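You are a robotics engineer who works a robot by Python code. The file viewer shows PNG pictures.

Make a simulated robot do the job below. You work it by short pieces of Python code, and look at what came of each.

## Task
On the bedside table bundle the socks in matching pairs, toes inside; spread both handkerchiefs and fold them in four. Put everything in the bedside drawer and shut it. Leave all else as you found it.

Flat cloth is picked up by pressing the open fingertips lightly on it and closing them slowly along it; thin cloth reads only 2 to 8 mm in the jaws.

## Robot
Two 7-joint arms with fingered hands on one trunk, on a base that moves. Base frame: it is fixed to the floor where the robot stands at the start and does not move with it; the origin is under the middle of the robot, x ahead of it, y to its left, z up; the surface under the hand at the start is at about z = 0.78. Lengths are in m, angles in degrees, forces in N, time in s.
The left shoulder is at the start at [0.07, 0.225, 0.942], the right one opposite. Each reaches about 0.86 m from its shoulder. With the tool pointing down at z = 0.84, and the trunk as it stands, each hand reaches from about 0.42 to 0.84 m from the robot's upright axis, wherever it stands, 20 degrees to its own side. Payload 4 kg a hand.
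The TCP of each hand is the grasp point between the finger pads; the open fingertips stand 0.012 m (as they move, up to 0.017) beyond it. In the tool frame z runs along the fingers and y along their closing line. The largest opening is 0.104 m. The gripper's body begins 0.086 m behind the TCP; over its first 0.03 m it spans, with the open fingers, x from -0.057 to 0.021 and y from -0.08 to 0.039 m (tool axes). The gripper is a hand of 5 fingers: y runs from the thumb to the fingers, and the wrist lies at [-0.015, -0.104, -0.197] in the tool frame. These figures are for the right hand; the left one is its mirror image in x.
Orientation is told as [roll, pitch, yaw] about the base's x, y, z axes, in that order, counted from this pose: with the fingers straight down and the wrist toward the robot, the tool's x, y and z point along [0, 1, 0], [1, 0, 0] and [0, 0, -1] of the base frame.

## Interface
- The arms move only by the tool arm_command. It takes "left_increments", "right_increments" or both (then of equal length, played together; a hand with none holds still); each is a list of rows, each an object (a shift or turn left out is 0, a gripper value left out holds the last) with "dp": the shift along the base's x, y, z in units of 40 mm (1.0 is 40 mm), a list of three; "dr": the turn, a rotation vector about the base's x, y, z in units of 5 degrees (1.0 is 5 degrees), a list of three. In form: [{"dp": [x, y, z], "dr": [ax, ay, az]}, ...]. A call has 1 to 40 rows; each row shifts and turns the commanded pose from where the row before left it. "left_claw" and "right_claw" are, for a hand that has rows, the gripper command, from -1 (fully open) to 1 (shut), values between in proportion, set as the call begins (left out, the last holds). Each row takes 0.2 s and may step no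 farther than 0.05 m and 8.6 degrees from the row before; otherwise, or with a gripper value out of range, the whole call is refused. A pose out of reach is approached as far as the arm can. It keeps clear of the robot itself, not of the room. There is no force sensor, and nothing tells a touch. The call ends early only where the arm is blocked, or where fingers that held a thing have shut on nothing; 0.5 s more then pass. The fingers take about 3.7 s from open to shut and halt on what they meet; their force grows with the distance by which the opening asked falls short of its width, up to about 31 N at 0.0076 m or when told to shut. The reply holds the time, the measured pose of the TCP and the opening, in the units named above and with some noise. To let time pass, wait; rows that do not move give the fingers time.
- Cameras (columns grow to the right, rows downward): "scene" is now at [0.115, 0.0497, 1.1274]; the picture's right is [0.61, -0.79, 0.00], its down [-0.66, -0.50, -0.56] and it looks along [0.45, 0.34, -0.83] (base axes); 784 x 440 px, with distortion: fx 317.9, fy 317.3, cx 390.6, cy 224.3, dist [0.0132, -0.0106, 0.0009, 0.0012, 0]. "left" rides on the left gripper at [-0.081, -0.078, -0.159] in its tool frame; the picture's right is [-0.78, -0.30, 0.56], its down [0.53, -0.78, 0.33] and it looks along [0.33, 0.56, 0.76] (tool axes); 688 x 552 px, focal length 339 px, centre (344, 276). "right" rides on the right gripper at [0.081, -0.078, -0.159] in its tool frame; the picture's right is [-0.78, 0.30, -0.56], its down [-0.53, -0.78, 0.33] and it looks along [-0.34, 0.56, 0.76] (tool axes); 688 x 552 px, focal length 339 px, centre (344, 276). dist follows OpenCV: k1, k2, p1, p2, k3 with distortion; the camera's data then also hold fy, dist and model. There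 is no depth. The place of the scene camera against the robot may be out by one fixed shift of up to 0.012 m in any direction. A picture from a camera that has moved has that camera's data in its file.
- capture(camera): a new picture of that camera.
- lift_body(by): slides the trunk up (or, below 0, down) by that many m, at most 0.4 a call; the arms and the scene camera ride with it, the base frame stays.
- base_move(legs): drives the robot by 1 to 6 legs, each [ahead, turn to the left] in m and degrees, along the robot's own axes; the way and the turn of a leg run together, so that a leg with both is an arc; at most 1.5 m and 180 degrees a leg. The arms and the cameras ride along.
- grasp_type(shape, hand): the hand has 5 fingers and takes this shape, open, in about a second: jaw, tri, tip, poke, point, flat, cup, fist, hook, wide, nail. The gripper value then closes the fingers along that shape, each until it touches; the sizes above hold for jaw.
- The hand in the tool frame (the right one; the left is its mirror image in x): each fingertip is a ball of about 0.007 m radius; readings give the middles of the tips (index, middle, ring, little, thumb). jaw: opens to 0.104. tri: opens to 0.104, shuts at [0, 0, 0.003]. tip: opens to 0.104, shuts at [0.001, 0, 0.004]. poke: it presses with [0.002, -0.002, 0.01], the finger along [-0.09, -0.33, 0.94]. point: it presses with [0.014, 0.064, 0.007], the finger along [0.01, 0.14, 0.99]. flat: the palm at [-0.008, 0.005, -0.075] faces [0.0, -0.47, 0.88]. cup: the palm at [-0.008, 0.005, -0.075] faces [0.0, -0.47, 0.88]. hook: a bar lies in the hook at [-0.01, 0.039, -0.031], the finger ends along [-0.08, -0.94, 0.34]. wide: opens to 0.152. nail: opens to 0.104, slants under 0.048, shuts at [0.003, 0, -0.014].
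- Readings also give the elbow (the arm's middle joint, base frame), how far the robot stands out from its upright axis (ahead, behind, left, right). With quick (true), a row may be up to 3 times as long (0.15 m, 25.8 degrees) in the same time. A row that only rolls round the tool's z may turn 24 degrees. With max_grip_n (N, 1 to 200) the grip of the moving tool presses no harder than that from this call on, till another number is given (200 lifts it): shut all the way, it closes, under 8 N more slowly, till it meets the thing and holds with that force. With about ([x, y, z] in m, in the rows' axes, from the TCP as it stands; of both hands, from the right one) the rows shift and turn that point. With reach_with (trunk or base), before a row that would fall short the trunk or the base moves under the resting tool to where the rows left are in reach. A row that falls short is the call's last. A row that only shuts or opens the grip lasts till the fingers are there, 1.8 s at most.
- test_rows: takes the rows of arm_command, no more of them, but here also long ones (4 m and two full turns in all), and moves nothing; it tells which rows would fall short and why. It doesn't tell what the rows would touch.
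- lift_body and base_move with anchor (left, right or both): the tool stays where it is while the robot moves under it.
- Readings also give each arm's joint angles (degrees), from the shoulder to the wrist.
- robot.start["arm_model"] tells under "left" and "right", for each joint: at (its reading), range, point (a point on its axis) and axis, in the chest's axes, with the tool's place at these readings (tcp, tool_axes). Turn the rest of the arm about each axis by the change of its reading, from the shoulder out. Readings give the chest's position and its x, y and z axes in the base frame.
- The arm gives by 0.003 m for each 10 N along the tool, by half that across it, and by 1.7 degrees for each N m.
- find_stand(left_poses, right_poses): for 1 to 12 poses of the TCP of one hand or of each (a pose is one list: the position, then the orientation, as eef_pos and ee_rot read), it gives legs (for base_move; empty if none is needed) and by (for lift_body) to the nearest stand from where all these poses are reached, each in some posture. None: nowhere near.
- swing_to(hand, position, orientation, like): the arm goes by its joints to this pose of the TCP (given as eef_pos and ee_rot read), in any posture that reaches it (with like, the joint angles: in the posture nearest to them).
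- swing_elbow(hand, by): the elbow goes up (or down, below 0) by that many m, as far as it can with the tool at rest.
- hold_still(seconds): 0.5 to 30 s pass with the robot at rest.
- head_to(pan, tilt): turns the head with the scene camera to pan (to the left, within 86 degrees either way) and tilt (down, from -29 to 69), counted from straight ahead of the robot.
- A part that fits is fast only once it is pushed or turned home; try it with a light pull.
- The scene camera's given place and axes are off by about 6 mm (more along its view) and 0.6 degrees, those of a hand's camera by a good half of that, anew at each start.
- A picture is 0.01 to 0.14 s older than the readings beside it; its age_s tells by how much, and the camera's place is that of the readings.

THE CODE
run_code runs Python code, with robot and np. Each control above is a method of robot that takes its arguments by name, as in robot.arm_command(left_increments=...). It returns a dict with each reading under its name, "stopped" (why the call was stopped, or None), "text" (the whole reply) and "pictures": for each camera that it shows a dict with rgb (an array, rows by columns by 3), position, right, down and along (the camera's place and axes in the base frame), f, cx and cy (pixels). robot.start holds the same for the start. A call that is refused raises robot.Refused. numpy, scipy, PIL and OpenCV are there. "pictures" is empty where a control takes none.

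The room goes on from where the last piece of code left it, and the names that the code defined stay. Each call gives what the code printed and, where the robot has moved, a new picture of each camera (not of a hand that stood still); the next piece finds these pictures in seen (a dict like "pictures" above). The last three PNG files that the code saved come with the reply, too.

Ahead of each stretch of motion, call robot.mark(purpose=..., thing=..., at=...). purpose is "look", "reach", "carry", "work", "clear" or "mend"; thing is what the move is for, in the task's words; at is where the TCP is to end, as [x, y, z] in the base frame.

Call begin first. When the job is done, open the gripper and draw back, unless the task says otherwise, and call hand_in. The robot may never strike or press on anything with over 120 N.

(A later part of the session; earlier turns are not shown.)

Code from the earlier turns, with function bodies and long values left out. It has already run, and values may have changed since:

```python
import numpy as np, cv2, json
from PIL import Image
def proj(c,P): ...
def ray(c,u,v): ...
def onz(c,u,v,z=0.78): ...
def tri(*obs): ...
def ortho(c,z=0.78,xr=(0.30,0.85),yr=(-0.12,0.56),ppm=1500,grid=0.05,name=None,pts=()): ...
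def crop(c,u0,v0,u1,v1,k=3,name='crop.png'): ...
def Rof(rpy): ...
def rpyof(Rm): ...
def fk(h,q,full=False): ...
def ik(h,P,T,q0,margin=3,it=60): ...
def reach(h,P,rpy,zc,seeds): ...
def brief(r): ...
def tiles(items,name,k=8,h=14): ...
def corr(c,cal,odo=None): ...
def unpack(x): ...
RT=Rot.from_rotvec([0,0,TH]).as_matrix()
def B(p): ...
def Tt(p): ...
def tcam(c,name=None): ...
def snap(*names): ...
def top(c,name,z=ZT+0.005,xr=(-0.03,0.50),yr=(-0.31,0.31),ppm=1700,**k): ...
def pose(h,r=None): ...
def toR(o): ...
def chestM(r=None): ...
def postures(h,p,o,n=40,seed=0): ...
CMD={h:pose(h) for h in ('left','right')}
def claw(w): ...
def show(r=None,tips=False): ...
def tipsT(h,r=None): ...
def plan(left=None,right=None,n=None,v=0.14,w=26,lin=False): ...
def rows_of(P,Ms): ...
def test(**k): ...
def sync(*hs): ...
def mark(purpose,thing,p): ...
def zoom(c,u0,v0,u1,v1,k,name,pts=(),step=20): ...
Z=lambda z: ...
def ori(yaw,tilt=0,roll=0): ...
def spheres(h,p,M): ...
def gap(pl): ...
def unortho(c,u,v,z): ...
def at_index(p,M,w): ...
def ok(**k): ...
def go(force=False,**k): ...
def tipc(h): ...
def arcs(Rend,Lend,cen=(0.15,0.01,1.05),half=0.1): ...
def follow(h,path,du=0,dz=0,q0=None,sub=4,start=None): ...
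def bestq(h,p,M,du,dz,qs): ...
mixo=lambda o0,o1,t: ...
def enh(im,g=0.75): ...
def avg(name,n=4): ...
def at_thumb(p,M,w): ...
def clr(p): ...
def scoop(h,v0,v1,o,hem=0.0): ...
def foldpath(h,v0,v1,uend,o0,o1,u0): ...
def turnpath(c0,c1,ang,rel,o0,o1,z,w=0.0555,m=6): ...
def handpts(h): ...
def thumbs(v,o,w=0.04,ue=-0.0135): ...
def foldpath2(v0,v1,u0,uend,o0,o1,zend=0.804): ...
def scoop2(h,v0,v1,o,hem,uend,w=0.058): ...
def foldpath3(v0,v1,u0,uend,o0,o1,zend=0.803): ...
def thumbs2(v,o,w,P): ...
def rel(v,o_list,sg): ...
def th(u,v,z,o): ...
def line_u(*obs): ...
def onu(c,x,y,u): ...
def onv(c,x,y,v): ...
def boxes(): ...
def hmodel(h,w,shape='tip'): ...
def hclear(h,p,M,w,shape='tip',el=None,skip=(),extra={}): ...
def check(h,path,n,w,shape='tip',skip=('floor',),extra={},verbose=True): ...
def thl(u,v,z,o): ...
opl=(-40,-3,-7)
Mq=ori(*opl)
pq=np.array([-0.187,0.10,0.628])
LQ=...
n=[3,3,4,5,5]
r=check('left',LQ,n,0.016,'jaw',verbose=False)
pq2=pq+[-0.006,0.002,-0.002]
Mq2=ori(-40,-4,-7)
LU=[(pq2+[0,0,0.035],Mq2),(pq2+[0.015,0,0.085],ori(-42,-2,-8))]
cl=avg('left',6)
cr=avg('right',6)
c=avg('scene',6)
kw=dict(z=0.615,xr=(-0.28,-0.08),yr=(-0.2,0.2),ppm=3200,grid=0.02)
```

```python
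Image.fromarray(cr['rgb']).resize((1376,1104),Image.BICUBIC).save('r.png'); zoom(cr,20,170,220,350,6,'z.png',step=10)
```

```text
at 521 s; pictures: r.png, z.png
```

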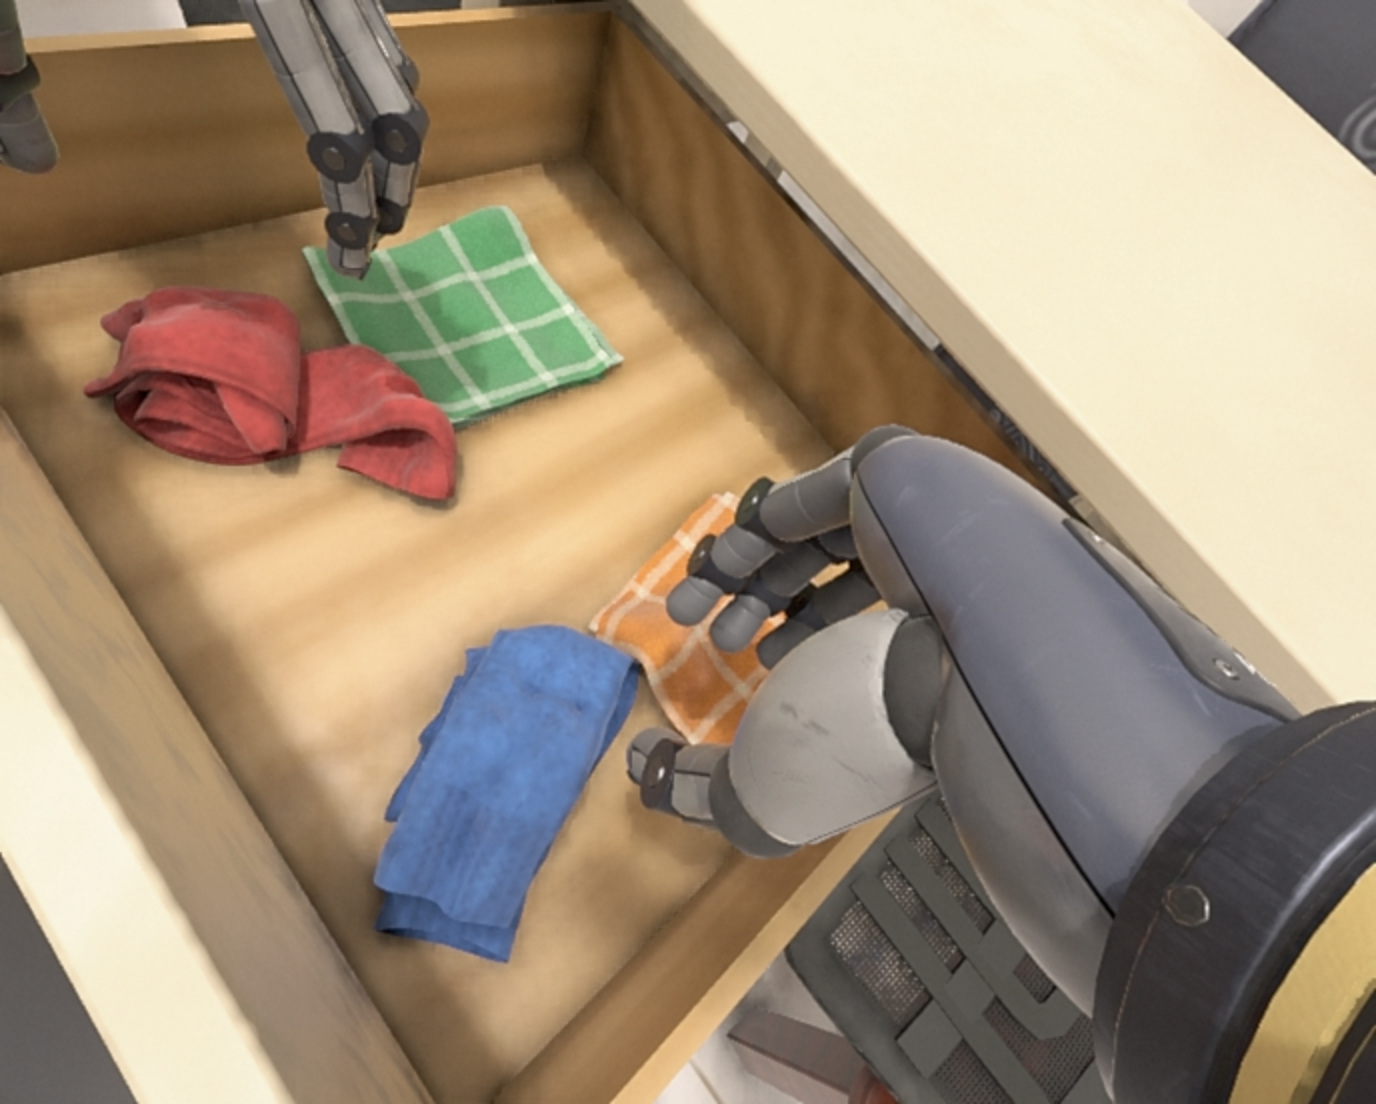

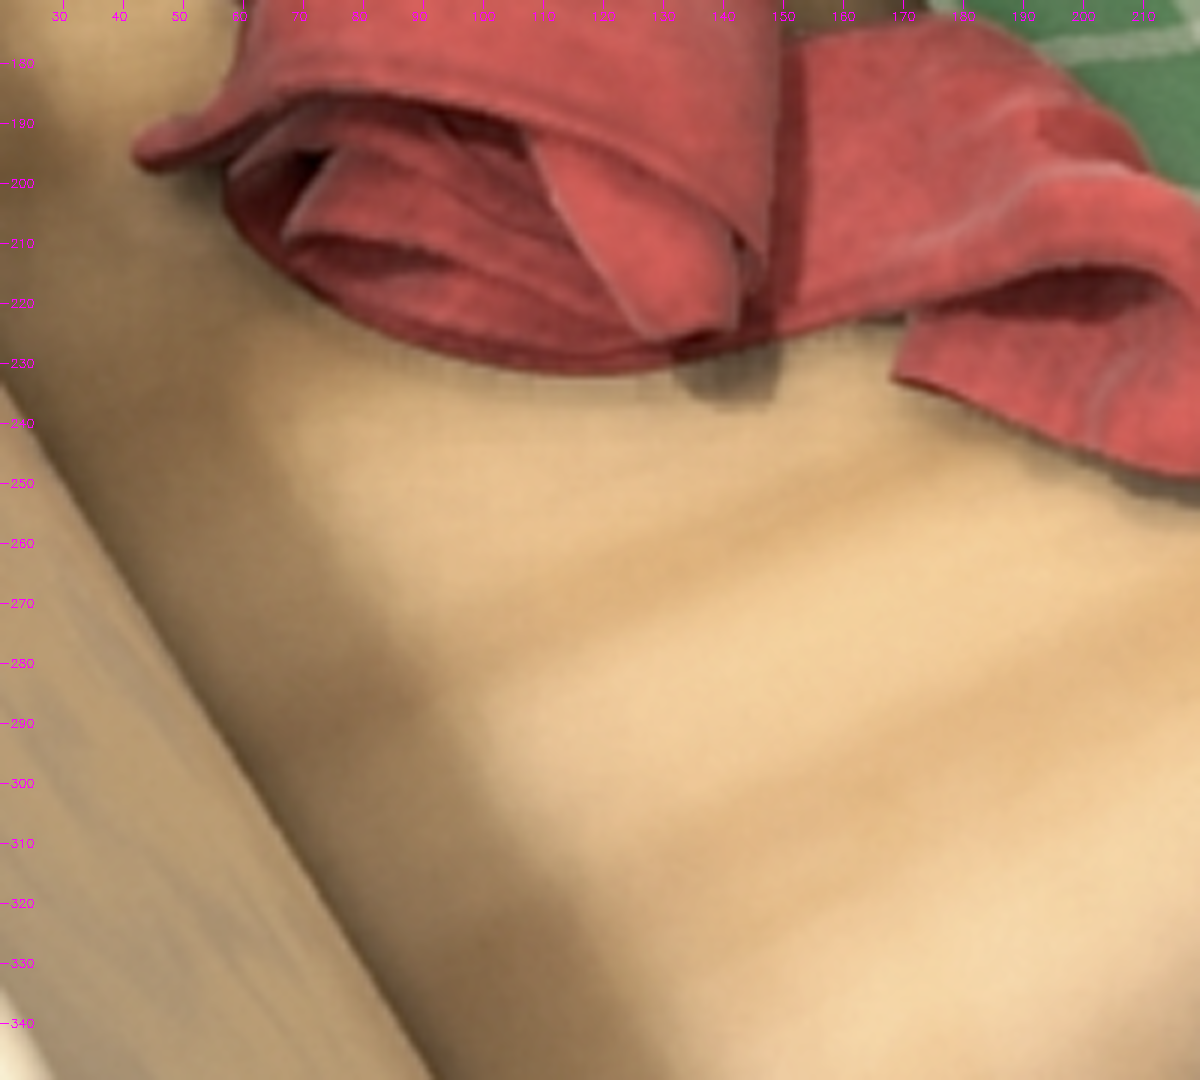

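```python
c0=dict(robot.start['pictures']['scene'])
c0['position']=Tt(c0['position'])
for k in ('right','down','along'): c0[k]=RT.T@np.array(c0[k])
top(c0,'t.png')
import glob,os
print(sorted(glob.glob('*.png'),key=os.path.getmtime))
```

```text
['o_scene.png', 'o_right.png', 'o_left.png', 'h1.png', 'c.png', 'b.png', 'a.png', 'l0.png', 'left.png', 'right.png', 'z3.png', 's.png', 'l.png', 'z2.png', 'r.png', 'z.png', 't.png']
at 521 s; pictures: t.png
```

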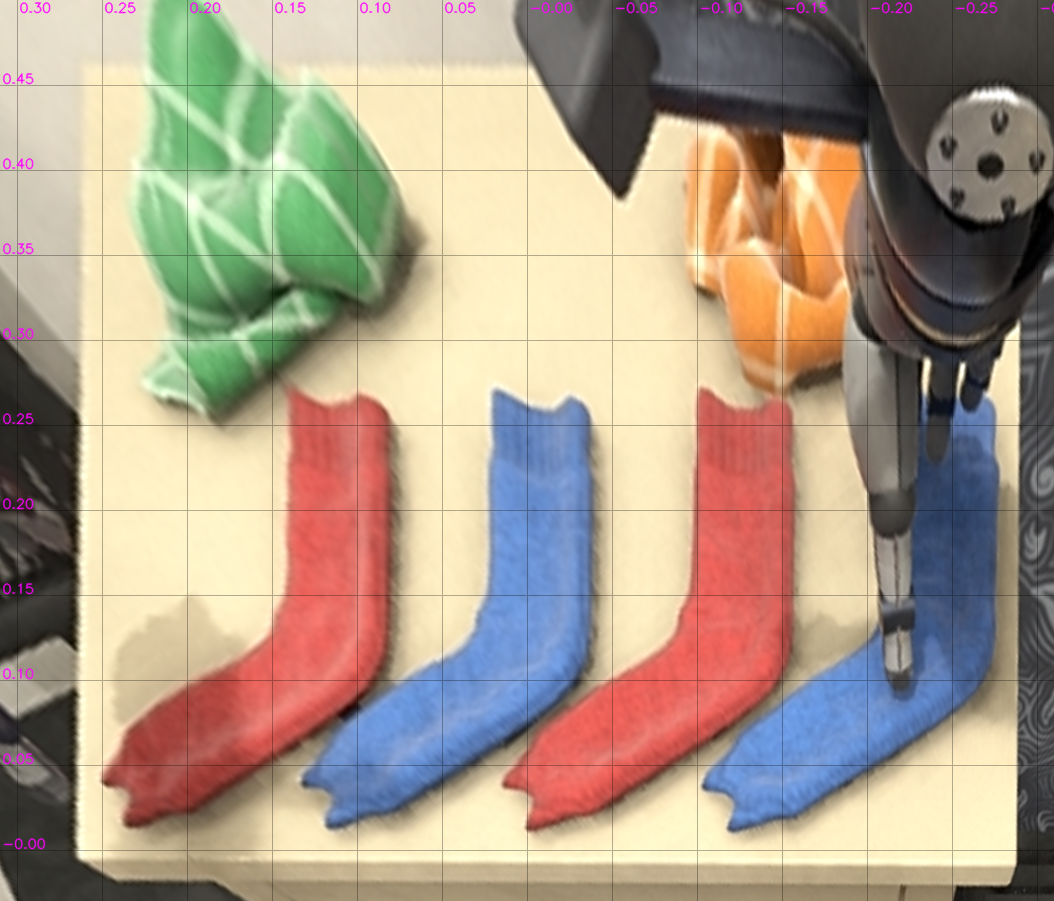

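```python
for nm,a,b in (('tab',(cl,428,314),(cr,133,224)),('cuff corner',(cl,459,423),(cr,43,195)),('loop',(cl,396,251),(cr,222,251)),('outer cuff corner',(cl,413,304),(cr,168,232)),('leg far edge',(cl,409,321),(cr,146,211)),('cuff left',(cl,411,449),(cr,52,162))):
    p,e=tri(a,b); print(nm,p.round(3),e)
o1=(-55,-12,-10); o2=(-70,-12,-12)
A=[((-0.160,0.072,0.69),ori(-50,-8,-9)),((-0.146,0.052,0.65),ori(*o1)),((-0.146,0.052,0.6185),ori(*o1))]
A2=[((-0.168,0.034,0.6185),ori(-62,-12,-11)),((-0.188,0.024,0.6185),ori(*o2))]
print(check('left',A+A2,[7,5,4,4,4],0.004,verbose=False),ok(left=A+A2,n=[7,5,4,4,4]))
```

```text
tab [-0.192  0.057  0.628] [0.0008, 0.0008]
cuff corner [-0.236  0.121  0.613] [0.0009, 0.0009]
loop [-0.138  0.008  0.614] [0.0023, 0.0023]
outer cuff corner [-0.169  0.049  0.609] [0.0, 0.0]
leg far edge [-0.177  0.066  0.624] [0.0, 0.0]
cuff left [-0.214  0.152  0.613] [0.0017, 0.0017]
((0.03, 'cam', 'panel'), True) (True, 'every row is in reach', np.float64(0.063))
at 521 s; pictures: scene
```

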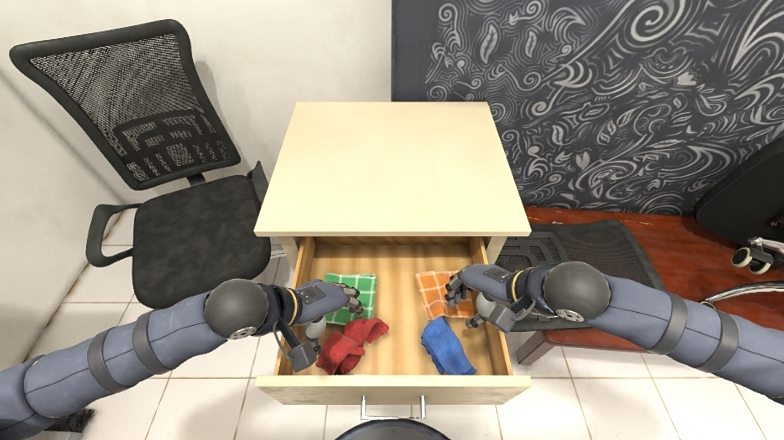

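```python
mark('mend','red socks',(-0.188,0.028,0.621))
ST=robot.grasp_type(shape='tip',hand='left')
A=[((-0.163,0.078,0.70),ori(-48,-6,-9)),((-0.151,0.057,0.66),ori(*o1)),((-0.151,0.057,0.6212),ori(*o1))]
RO=[((-0.153,-0.14,0.738),ori(31,0,16)),((-0.158,-0.158,0.748),ori(32,3,18)),((-0.16,-0.168,0.752),ori(32,4,19))]
print(check('right',RO,[8,5,5],0.04,'jaw',verbose=False),ok(left=A,right=RO,n=[8,5,5]))
go(left=A,right=RO,n=[8,5,5],lw=0.004,grip=200,tips=True)
A2=[((-0.171,0.040,0.6212),ori(-62,-12,-11)),((-0.190,0.030,0.6212),ori(*o2))]
go(left=A2,n=[4,4])
c=avg('scene',6); zoom(c,290,290,500,385,6,'z.png',step=10)
```

```text
((0.042, 'ttip', 'wr'), True) (True, 'every row is in reach', np.float64(0.125))
t=525.9 stopped=None chest z=1.1006
 left: p=[-0.1517, 0.0563, 0.6218] rpy=[-10.0, 12.1, -55.0] err_mm=[-0.7, -0.7, 0.6] 0.1deg w=0.0101 q=[29, 36, -65, 106, 47, -61, 9] el=[-0.31, 0.4, 0.86]
    tips [[-0.002, 0.0144, 0.0065], [0.0089, -0.0028, -0.0491], [0.0252, -0.0075, -0.058], [0.036, -0.0079, -0.0651], [-0.0019, 0.0024, -0.0047]] low z [0.6059, 0.6612, 0.6679, 0.673, 0.6191]
 right: p=[-0.1605, -0.1678, 0.7512] rpy=[19.1, -3.7, 31.8] err_mm=[-0.5, 0.2, -0.8] 0.4deg w=0.0318 q=[28, 73, -61, 130, -127, 33, -147] el=[-0.4, -0.54, 1.0]
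    tips [[0.0063, 0.0236, 0.0042], [-0.01, 0.0231, 0.0038], [-0.027, 0.0239, 0.0], [-0.0423, 0.0251, -0.0121], [-0.0001, -0.0232, 0.003]] low z [0.7438, 0.7388, 0.7369, 0.7434, 0.7398]
t=528.1 stopped=None chest z=1.1007
 left: p=[-0.1897, 0.0294, 0.6219] rpy=[-12.0, 11.8, -69.9] err_mm=[0.3, -0.6, 0.7] 0.2deg w=0.0059 q=[31, 33, -70, 106, 53, -63, -2] el=[-0.3, 0.39, 0.86]
 right: p=[-0.1604, -0.1678, 0.7514] rpy=[19.1, -3.7, 31.8] err_mm=[-0.4, 0.2, -0.6] 0.4deg w=0.0318 q=[28, 73, -61, 130, -127, 33, -147] el=[-0.4, -0.54, 1.0]
at 528 s; pictures: scene, right, left, z.png
```

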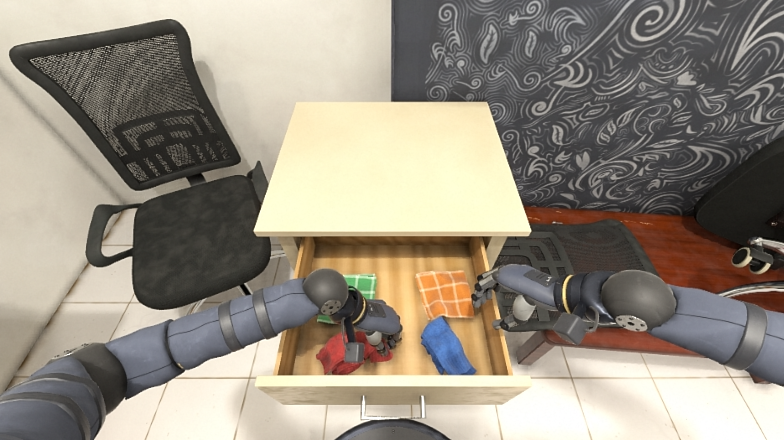

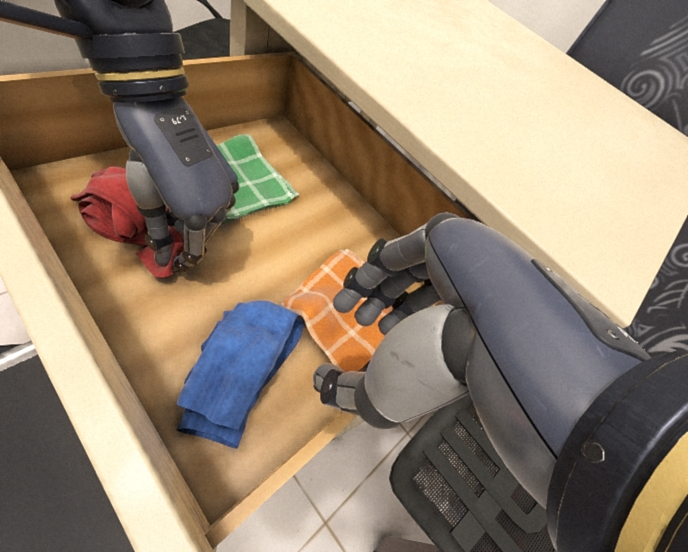

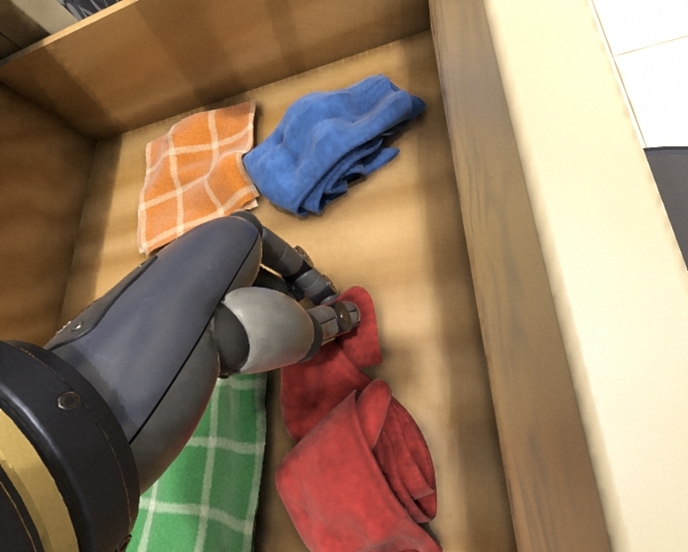

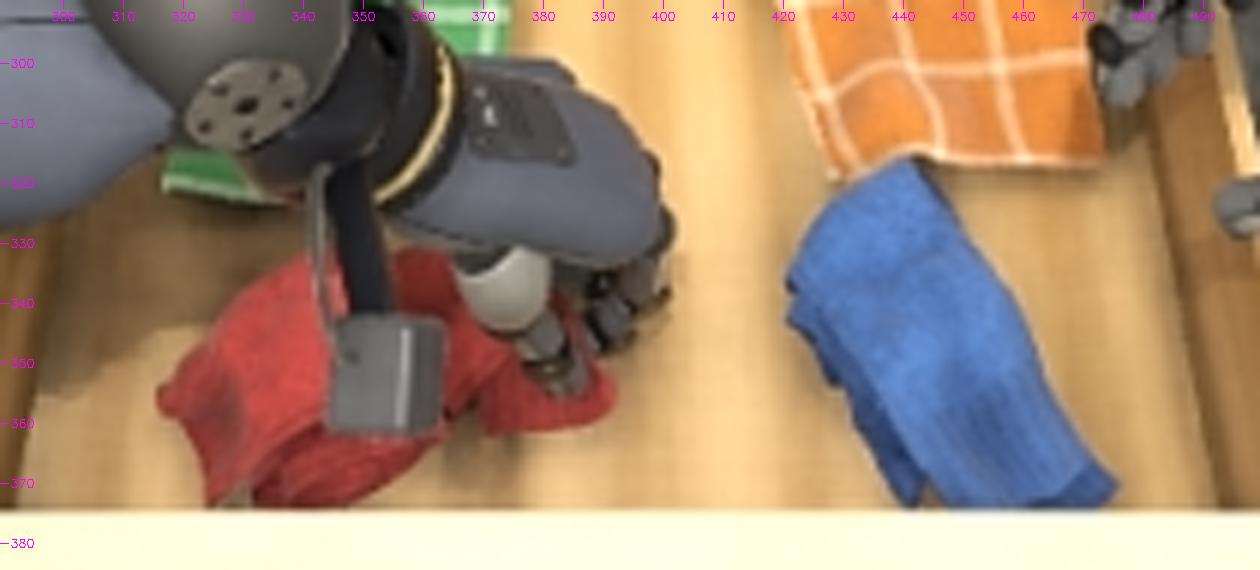

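```python
cl=avg('left',6); cr=avg('right',6)
for x in (cl,cr): x['rgb']=enh(x['rgb'],0.7)
zoom(cl,250,250,470,552,4,'z.png',step=20); zoom(cr,60,150,230,290,7,'z2.png',step=10)
kw=dict(z=0.615,xr=(-0.27,-0.11),yr=(-0.03,0.19),ppm=4000,grid=0.02)
top(cl,'t.png',**kw); print(cl['position']); show(tips=True)
```

```text
[-0.2504636   0.05292799  0.8083135 ]
t=528.1 stopped=None chest z=1.1007
 left: p=[-0.1897, 0.0294, 0.6219] rpy=[-12.0, 11.8, -69.9] err_mm=[0.3, -0.6, 0.7] 0.2deg w=0.0059 q=[31, 33, -70, 106, 53, -63, -2] el=[-0.3, 0.39, 0.86]
    tips [[0.0005, 0.0198, 0.0034], [0.0093, -0.0025, -0.0593], [0.0248, -0.0037, -0.0653], [0.0368, -0.0048, -0.071], [-0.0064, 0.0097, -0.0012]] low z [0.6075, 0.6703, 0.6731, 0.6764, 0.6154]
 right: p=[-0.1604, -0.1678, 0.7514] rpy=[19.1, -3.7, 31.8] err_mm=[-0.4, 0.2, -0.6] 0.4deg w=0.0318 q=[28, 73, -61, 130, -127, 33, -147] el=[-0.4, -0.54, 1.0]
    tips [[0.0063, 0.0236, 0.0042], [-0.01, 0.0231, 0.0038], [-0.027, 0.0239, 0.0], [-0.0423, 0.0251, -0.0121], [-0.0001, -0.0232, 0.003]] low z [0.744, 0.739, 0.7371, 0.7436, 0.74]
at 528 s; pictures: z.png, z2.png, t.png
```

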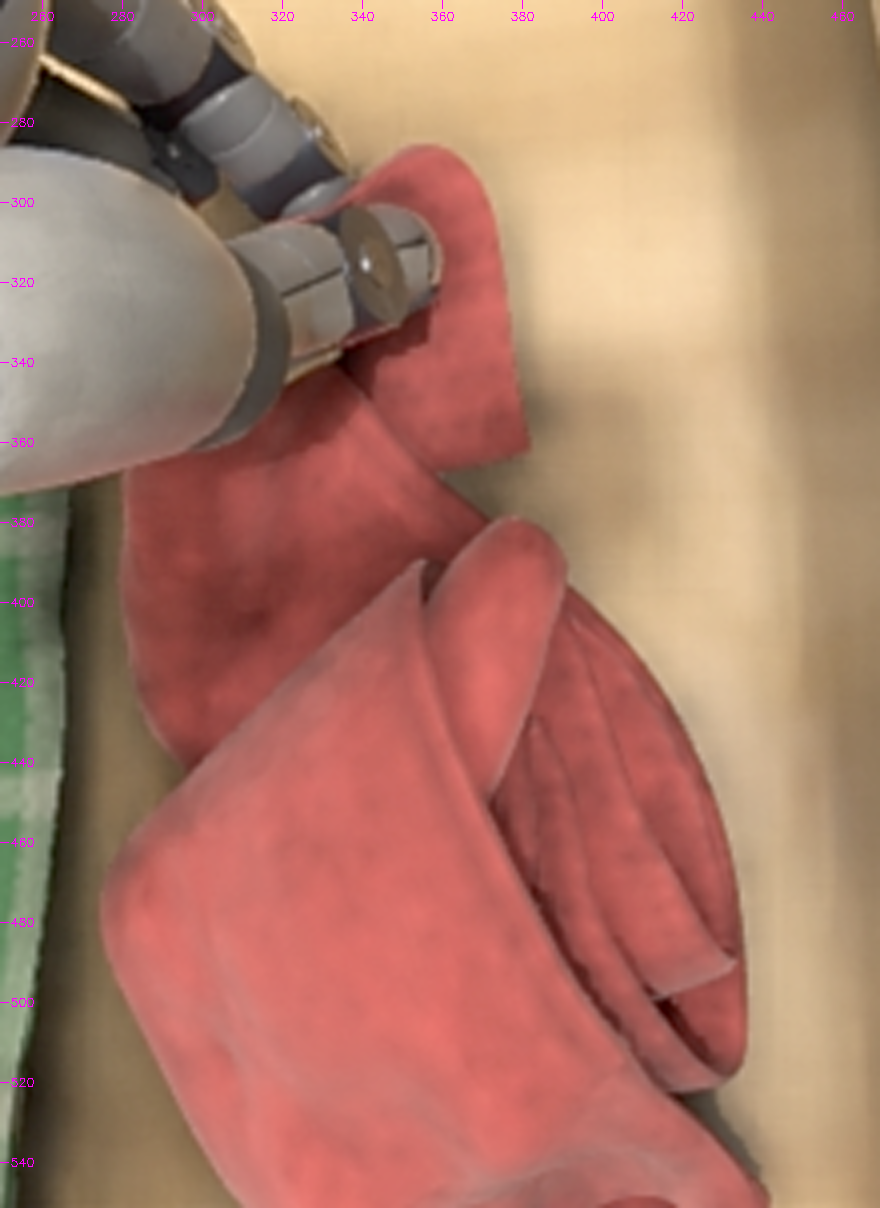

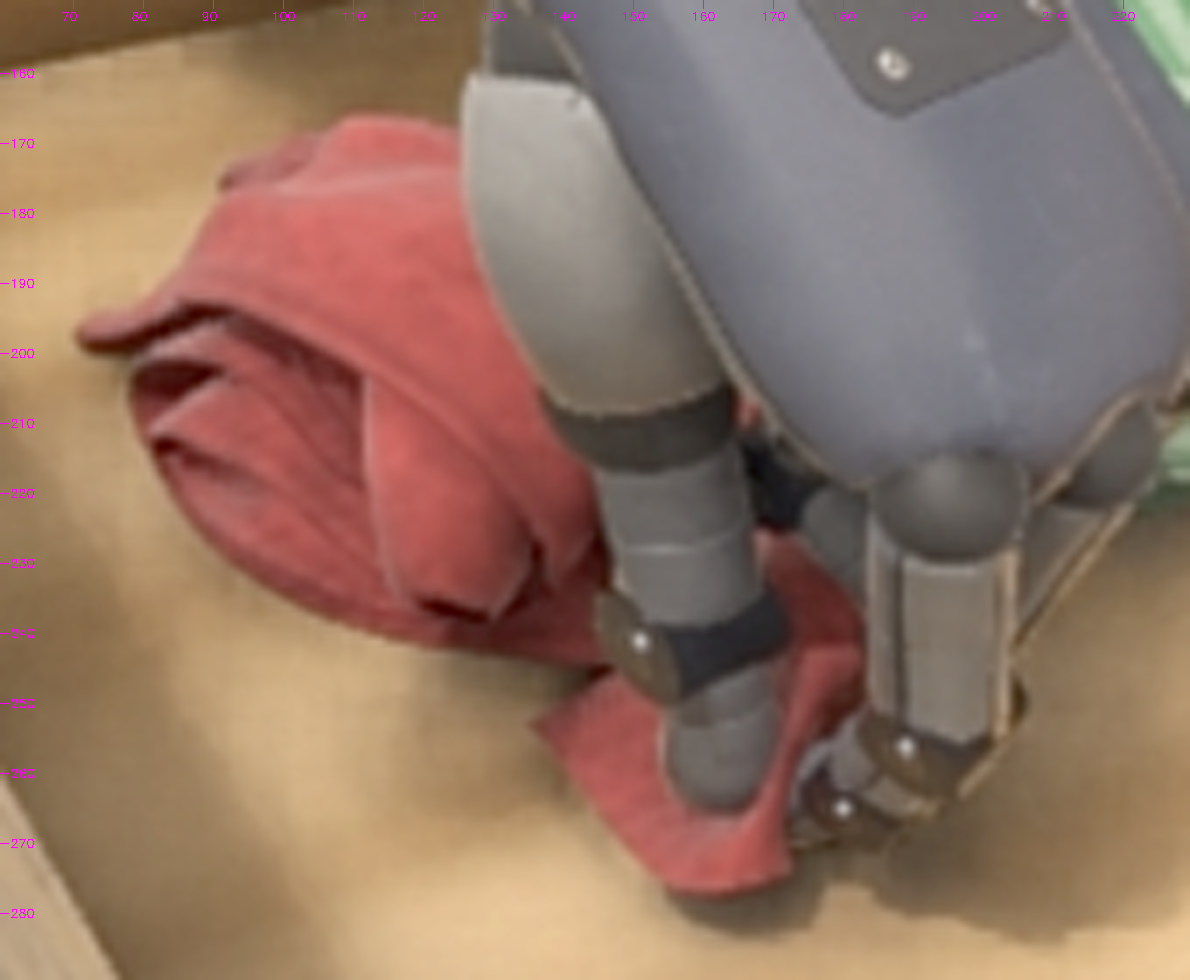

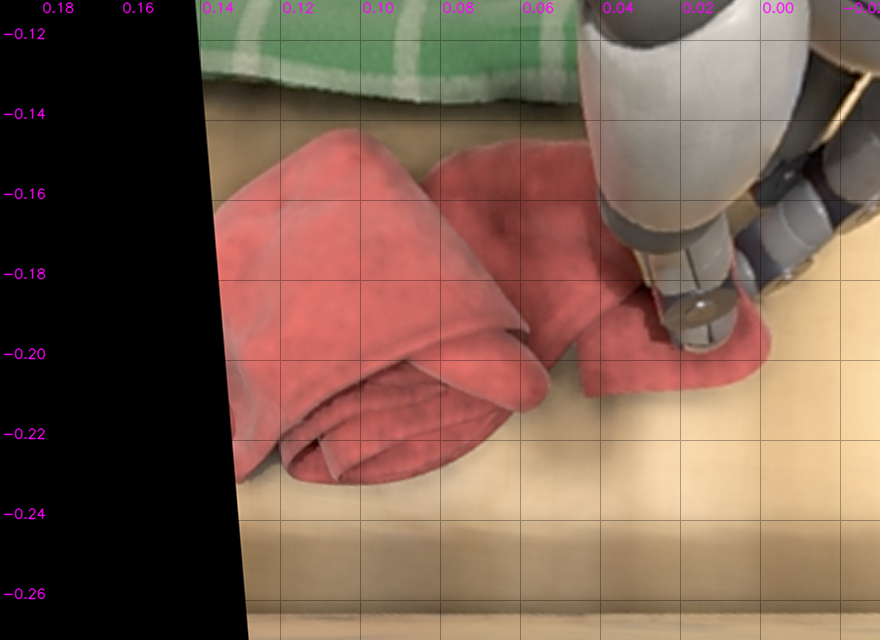

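```python
wq=0.03
for o in ((-57,0,-12),(-57,0,-4),(-50,0,-6),(-45,0,-8),(-50,-4,-8),(-40,-3,-12),(-57,-4,-6)):
    M=ori(*o); p=at_thumb((-0.214,0.143,0.616),M,wq)
    print(o,p.round(3),hclear('left',p,M,wq,skip=('floor',)),hclear('left',p,M,wq,skip=('floor','wl')),hclear('left',p,M,wq,skip=('floor','panel')))
```

```text
(-57, 0, -12) [-0.201  0.124  0.619] (0.001, 'then', 'wl') (0.014, 'cam', 'panel') (0.001, 'then', 'wl')
(-57, 0, -4) [-0.201  0.124  0.619] (0.008, 'then', 'wl') (0.009, 'p3', 'panel') (0.008, 'then', 'wl')
(-50, 0, -6) [-0.199  0.126  0.619] (0.006, 'p3', 'panel') (0.006, 'p3', 'panel') (0.007, 'then', 'wl')
(-45, 0, -8) [-0.197  0.127  0.619] (0.005, 'p3', 'panel') (0.005, 'p3', 'panel') (0.006, 'then', 'wl')
(-50, -4, -8) [-0.199  0.126  0.617] (0.01, 'then', 'wl') (0.015, 'cam', 'panel') (0.01, 'then', 'wl')
(-40, -3, -12) [-0.196  0.129  0.618] (0.004, 'palm', 'wl') (0.012, 'p3', 'panel') (0.004, 'palm', 'wl')
(-57, -4, -6) [-0.201  0.124  0.617] (0.012, 'then', 'wl') (0.014, 'cam', 'panel') (0.012, 'then', 'wl')
at 528 s; pictures: none, as the robot has not moved
```

```python
oq=(-57,-3,-6); Mq=ori(*oq); pq=at_thumb((-0.214,0.143,0.616),Mq,wq)
p,M=CMD['left']
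Rl=[(p+[-0.004,-0.003,0.004],M),(p+[-0.014,-0.002,0.03],ori(-68,-12,-11)),((-0.204,0.06,0.682),ori(-62,-8,-9)),(pq+[0,0,0.058],Mq)]
print(check('left',Rl,[5,3,4,5],wq,verbose=False),ok(left=Rl,n=[5,3,4,5]))
try: go(left=Rl,n=[5,3,4,5],lw=wq,grip=200,tips=True)
except RuntimeError as e: print(e)
cl=avg('left',6); cr=avg('right',6); c=avg('scene',6)
for x in (cl,cr): x['rgb']=enh(x['rgb'],0.7)
zoom(cl,280,200,500,450,4,'z.png',step=20); zoom(cr,60,150,230,290,7,'z2.png',step=10)
top(cl,'t.png',**kw); print(cl['position'])
```

```text
((0.026, 'then', 'panel'), True) (True, 'every row is in reach', np.float64(0.107))
t=532.6 stopped=None chest z=1.1007
 left: p=[-0.2014, 0.1227, 0.6769] rpy=[-6.1, 2.7, -56.8] err_mm=[-0.3, -1.1, 1.1] 0.4deg w=0.0318 q=[21, 57, -61, 127, 46, -50, 8] el=[-0.37, 0.49, 0.92]
    tips [[-0.0003, 0.0227, 0.0022], [0.0095, -0.0046, -0.0476], [0.0258, -0.007, -0.0557], [0.0365, -0.0079, -0.0612], [0.0003, -0.0233, 0.0035]] low z [0.6667, 0.7164, 0.7228, 0.7272, 0.6675]
 right: p=[-0.1605, -0.1677, 0.7514] rpy=[19.1, -3.7, 31.8] err_mm=[-0.5, 0.3, -0.6] 0.4deg w=0.0318 q=[28, 73, -61, 130, -127, 33, -147] el=[-0.4, -0.54, 1.0]
    tips [[0.0063, 0.0236, 0.0042], [-0.01, 0.0231, 0.0038], [-0.027, 0.0239, 0.0], [-0.0423, 0.0251, -0.0121], [-0.0001, -0.0232, 0.003]] low z [0.744, 0.739, 0.7371, 0.7436, 0.74]
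[-0.29665737  0.14707636  0.84857859]
at 533 s; pictures: scene, left, z.png, z2.png, t.png
```

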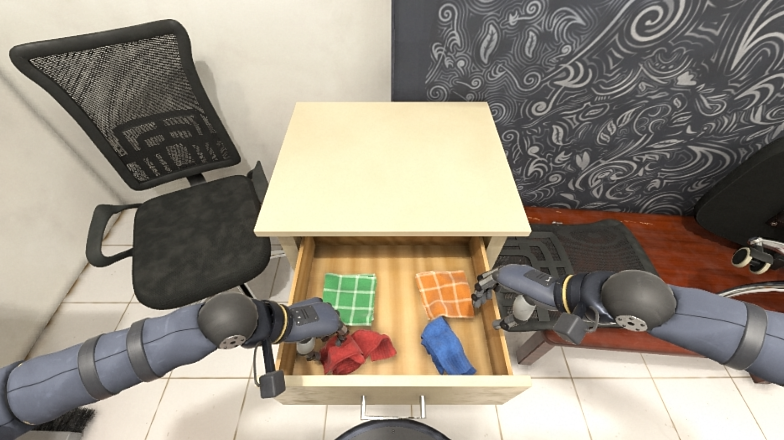

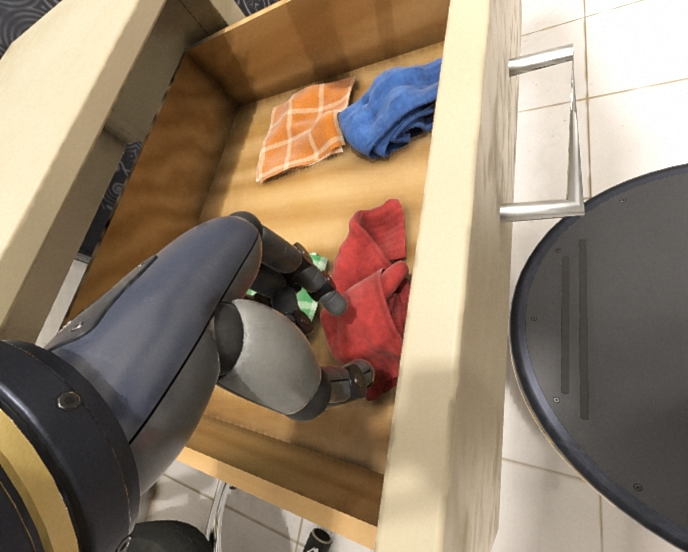

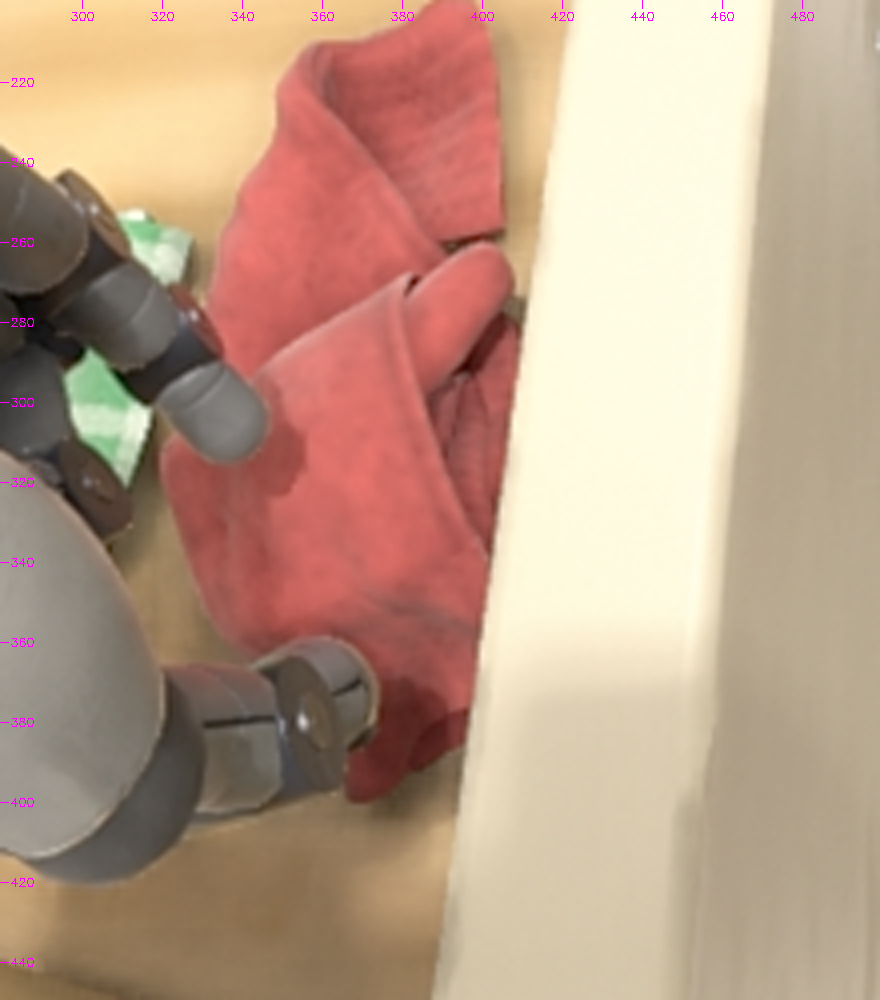

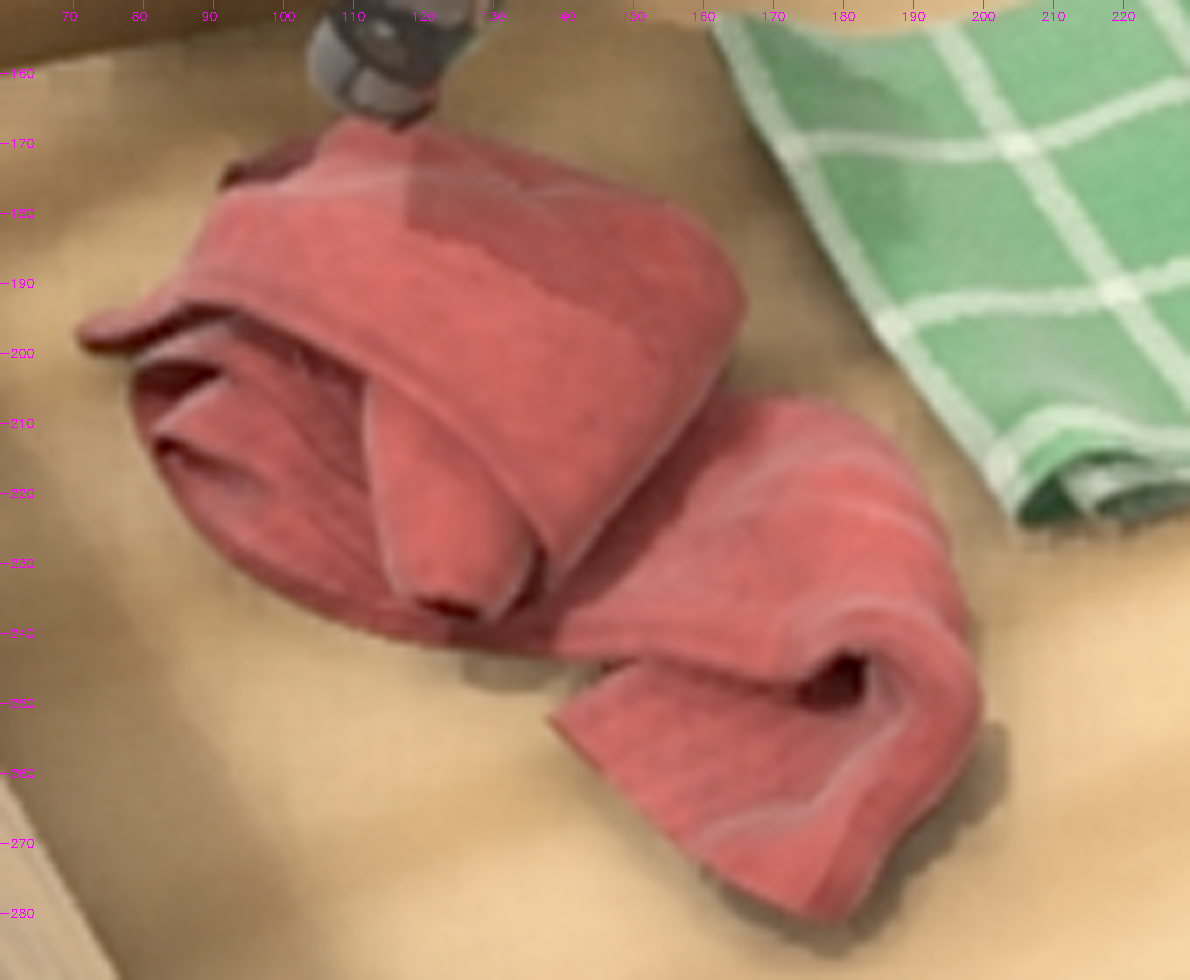

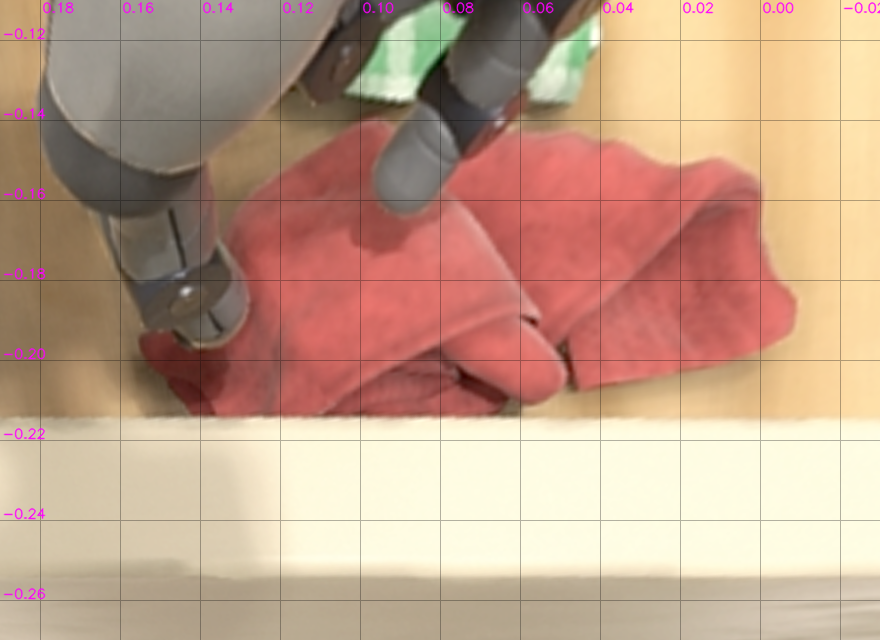

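```python
Mq=ori(-57,0,-4); pq=at_thumb((-0.213,0.142,0.6192),Mq,0.032)
print(pq.round(4),hclear('left',pq,Mq,0.032,skip=('floor',)))
go(left=[(pq+[0,0,0.02],ori(-57,-1,-5)),(pq,Mq)],n=[3,4],tips=True)
cr=avg('right',3); cr['rgb']=enh(cr['rgb'],0.7); zoom(cr,60,130,230,270,6,'z2.png',step=10)
c=avg('scene',6); zoom(c,290,300,420,385,9,'z.png',step=10)
```

```text
[-0.1998  0.122   0.6222] (0.01, 'then', 'wl')
t=534.5 stopped=None chest z=1.1008
 left: p=[-0.1995, 0.1201, 0.6268] rpy=[-3.9, -0.6, -57.0] err_mm=[0.3, -1.9, 4.6] 0.6deg w=0.0287 q=[15, 54, -62, 120, 39, -40, 5] el=[-0.39, 0.48, 0.9]
    tips [[0.0002, 0.0204, 0.0042], [0.0095, -0.0046, -0.0476], [0.0258, -0.007, -0.0557], [0.0365, -0.0079, -0.0612], [0.0003, -0.0233, 0.0035]] low z [0.6158, 0.6666, 0.6735, 0.6783, 0.616]
 right: p=[-0.1608, -0.1678, 0.7514] rpy=[19.1, -3.8, 31.8] err_mm=[-0.8, 0.2, -0.6] 0.3deg w=0.0318 q=[28, 73, -61, 130, -127, 33, -147] el=[-0.4, -0.54, 1.0]
    tips [[0.0063, 0.0236, 0.0042], [-0.01, 0.0231, 0.0038], [-0.027, 0.0239, 0.0], [-0.0423, 0.0251, -0.0121], [-0.0001, -0.0232, 0.003]] low z [0.7441, 0.7391, 0.7372, 0.7437, 0.74]
at 535 s; pictures: scene, left, z2.png, z.png
```

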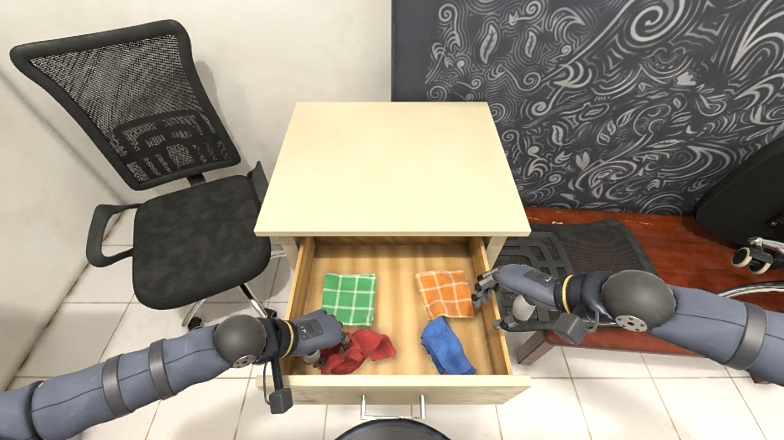

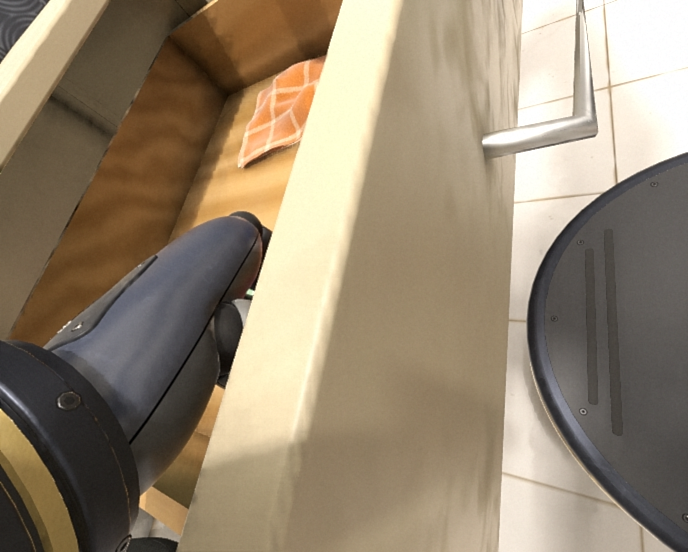

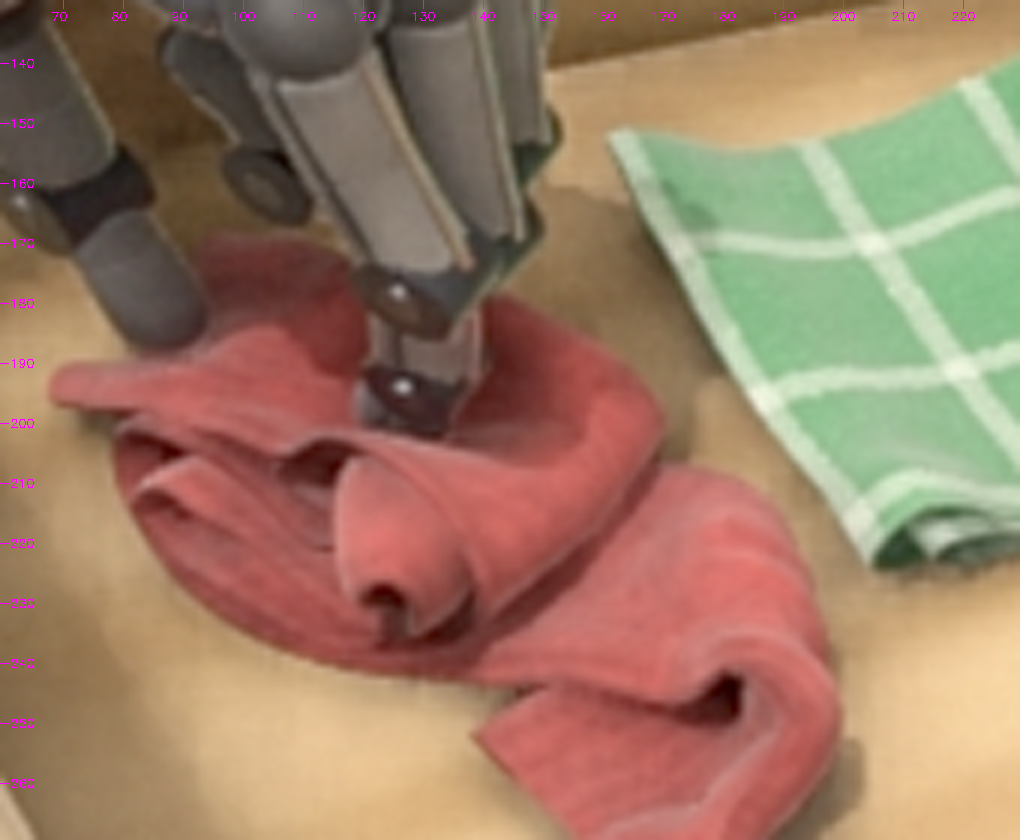

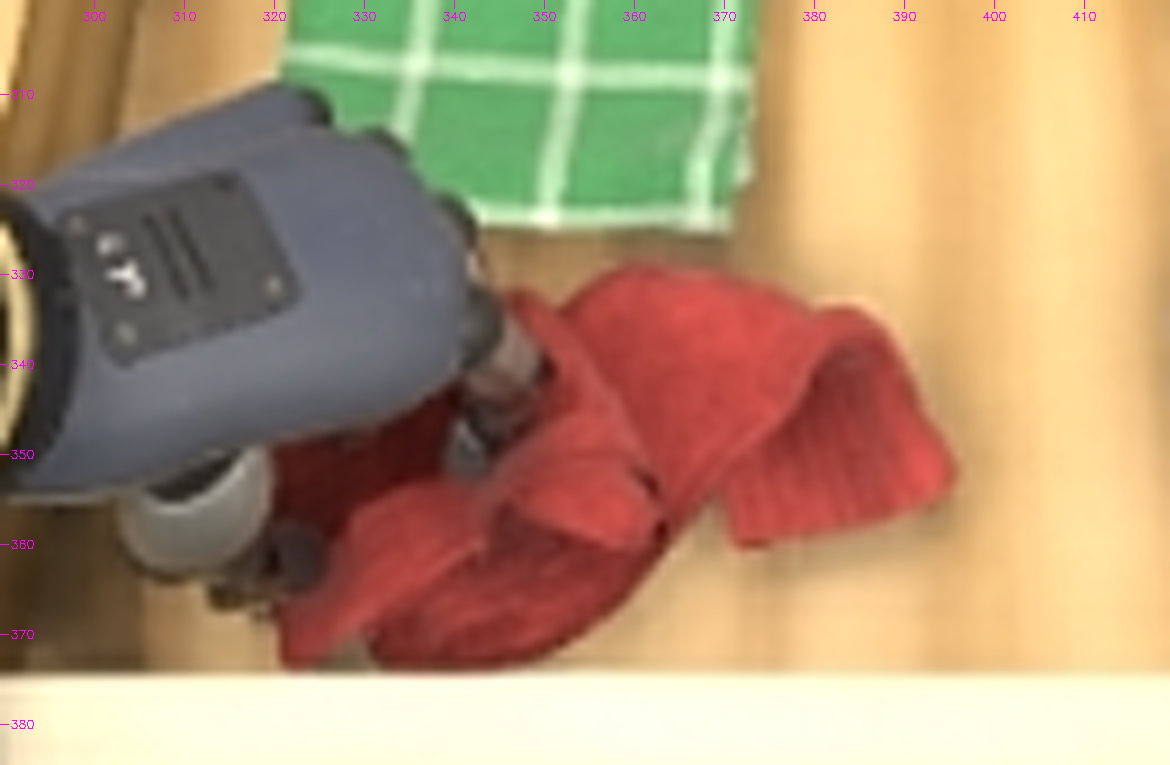

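```python
I=np.array([-0.1885,0.104,0.6215])
for (t1,r1),(t2,r2) in (((4,-5),(8,-8)),((5,-4),(9,-8)),((4,-4),(7,-7))):
    M1=ori(-57,t1,r1); M2=ori(-57,t2,r2)
    p1=at_index(I,M1,0.024); p2=at_index(I+[0,0,0.002],M2,0.006)
    print(p1.round(3),hclear('left',p1,M1,0.024,skip=('floor',)),hclear('left',p1,M1,0.024,skip=('wl','panel')),p2.round(3),hclear('left',p2,M2,0.006,skip=('floor',)))
```

```text
[-0.199  0.12   0.624] (0.007, 'then', 'wl') (0.006, 'ttip', 'floor') [-0.194  0.113  0.626] (0.008, 'then', 'wl')
[-0.199  0.12   0.624] (0.004, 'p3', 'panel') (0.005, 'ttip', 'floor') [-0.194  0.113  0.626] (0.007, 'then', 'wl')
[-0.199  0.12   0.624] (0.006, 'p3', 'panel') (0.006, 'ttip', 'floor') [-0.194  0.113  0.626] (0.01, 'then', 'wl')
at 535 s; pictures: none, as the robot has not moved
```

```python
M1=ori(-57,4,-4.5); M2=ori(-57,8,-7)
p1=at_index(I,M1,0.026); p2=at_index(I+[0,0,0.002],M2,0.008)
go(left=[(p1,M1),(p2,M2),(None,None)],n=[2,5,3],lw=0.0,grip=9,tips=True)
cr=avg('right',3); cr['rgb']=enh(cr['rgb'],0.7); zoom(cr,60,130,230,270,6,'z2.png',step=10)
c=avg('scene',6); zoom(c,290,300,420,385,9,'z.png',step=10)
```

```text
t=537.1 stopped=None chest z=1.1007
 left: p=[-0.1949, 0.1135, 0.6276] rpy=[-7.0, -7.9, -56.6] err_mm=[-0.6, -0.4, 1.7] 0.4deg w=0.0 q=[15, 57, -64, 117, 46, -27, 0] el=[-0.39, 0.49, 0.91]
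    tips [[-0.002, 0.0056, 0.006], [0.0092, -0.0038, -0.0555], [0.0247, -0.0068, -0.0631], [0.0355, -0.0067, -0.0677], [-0.0009, -0.0099, 0.0041]] low z [0.6157, 0.6735, 0.6787, 0.682, 0.6153]
 right: p=[-0.1605, -0.1677, 0.7515] rpy=[19.1, -3.7, 31.8] err_mm=[-0.5, 0.3, -0.5] 0.4deg w=0.0318 q=[28, 73, -61, 130, -127, 33, -147] el=[-0.4, -0.54, 1.0]
    tips [[0.0063, 0.0236, 0.0042], [-0.01, 0.0231, 0.0038], [-0.027, 0.0239, 0.0], [-0.0423, 0.0251, -0.0121], [-0.0001, -0.0232, 0.003]] low z [0.7441, 0.7391, 0.7372, 0.7437, 0.7401]
at 537 s; pictures: scene, left, z2.png, z.png
```

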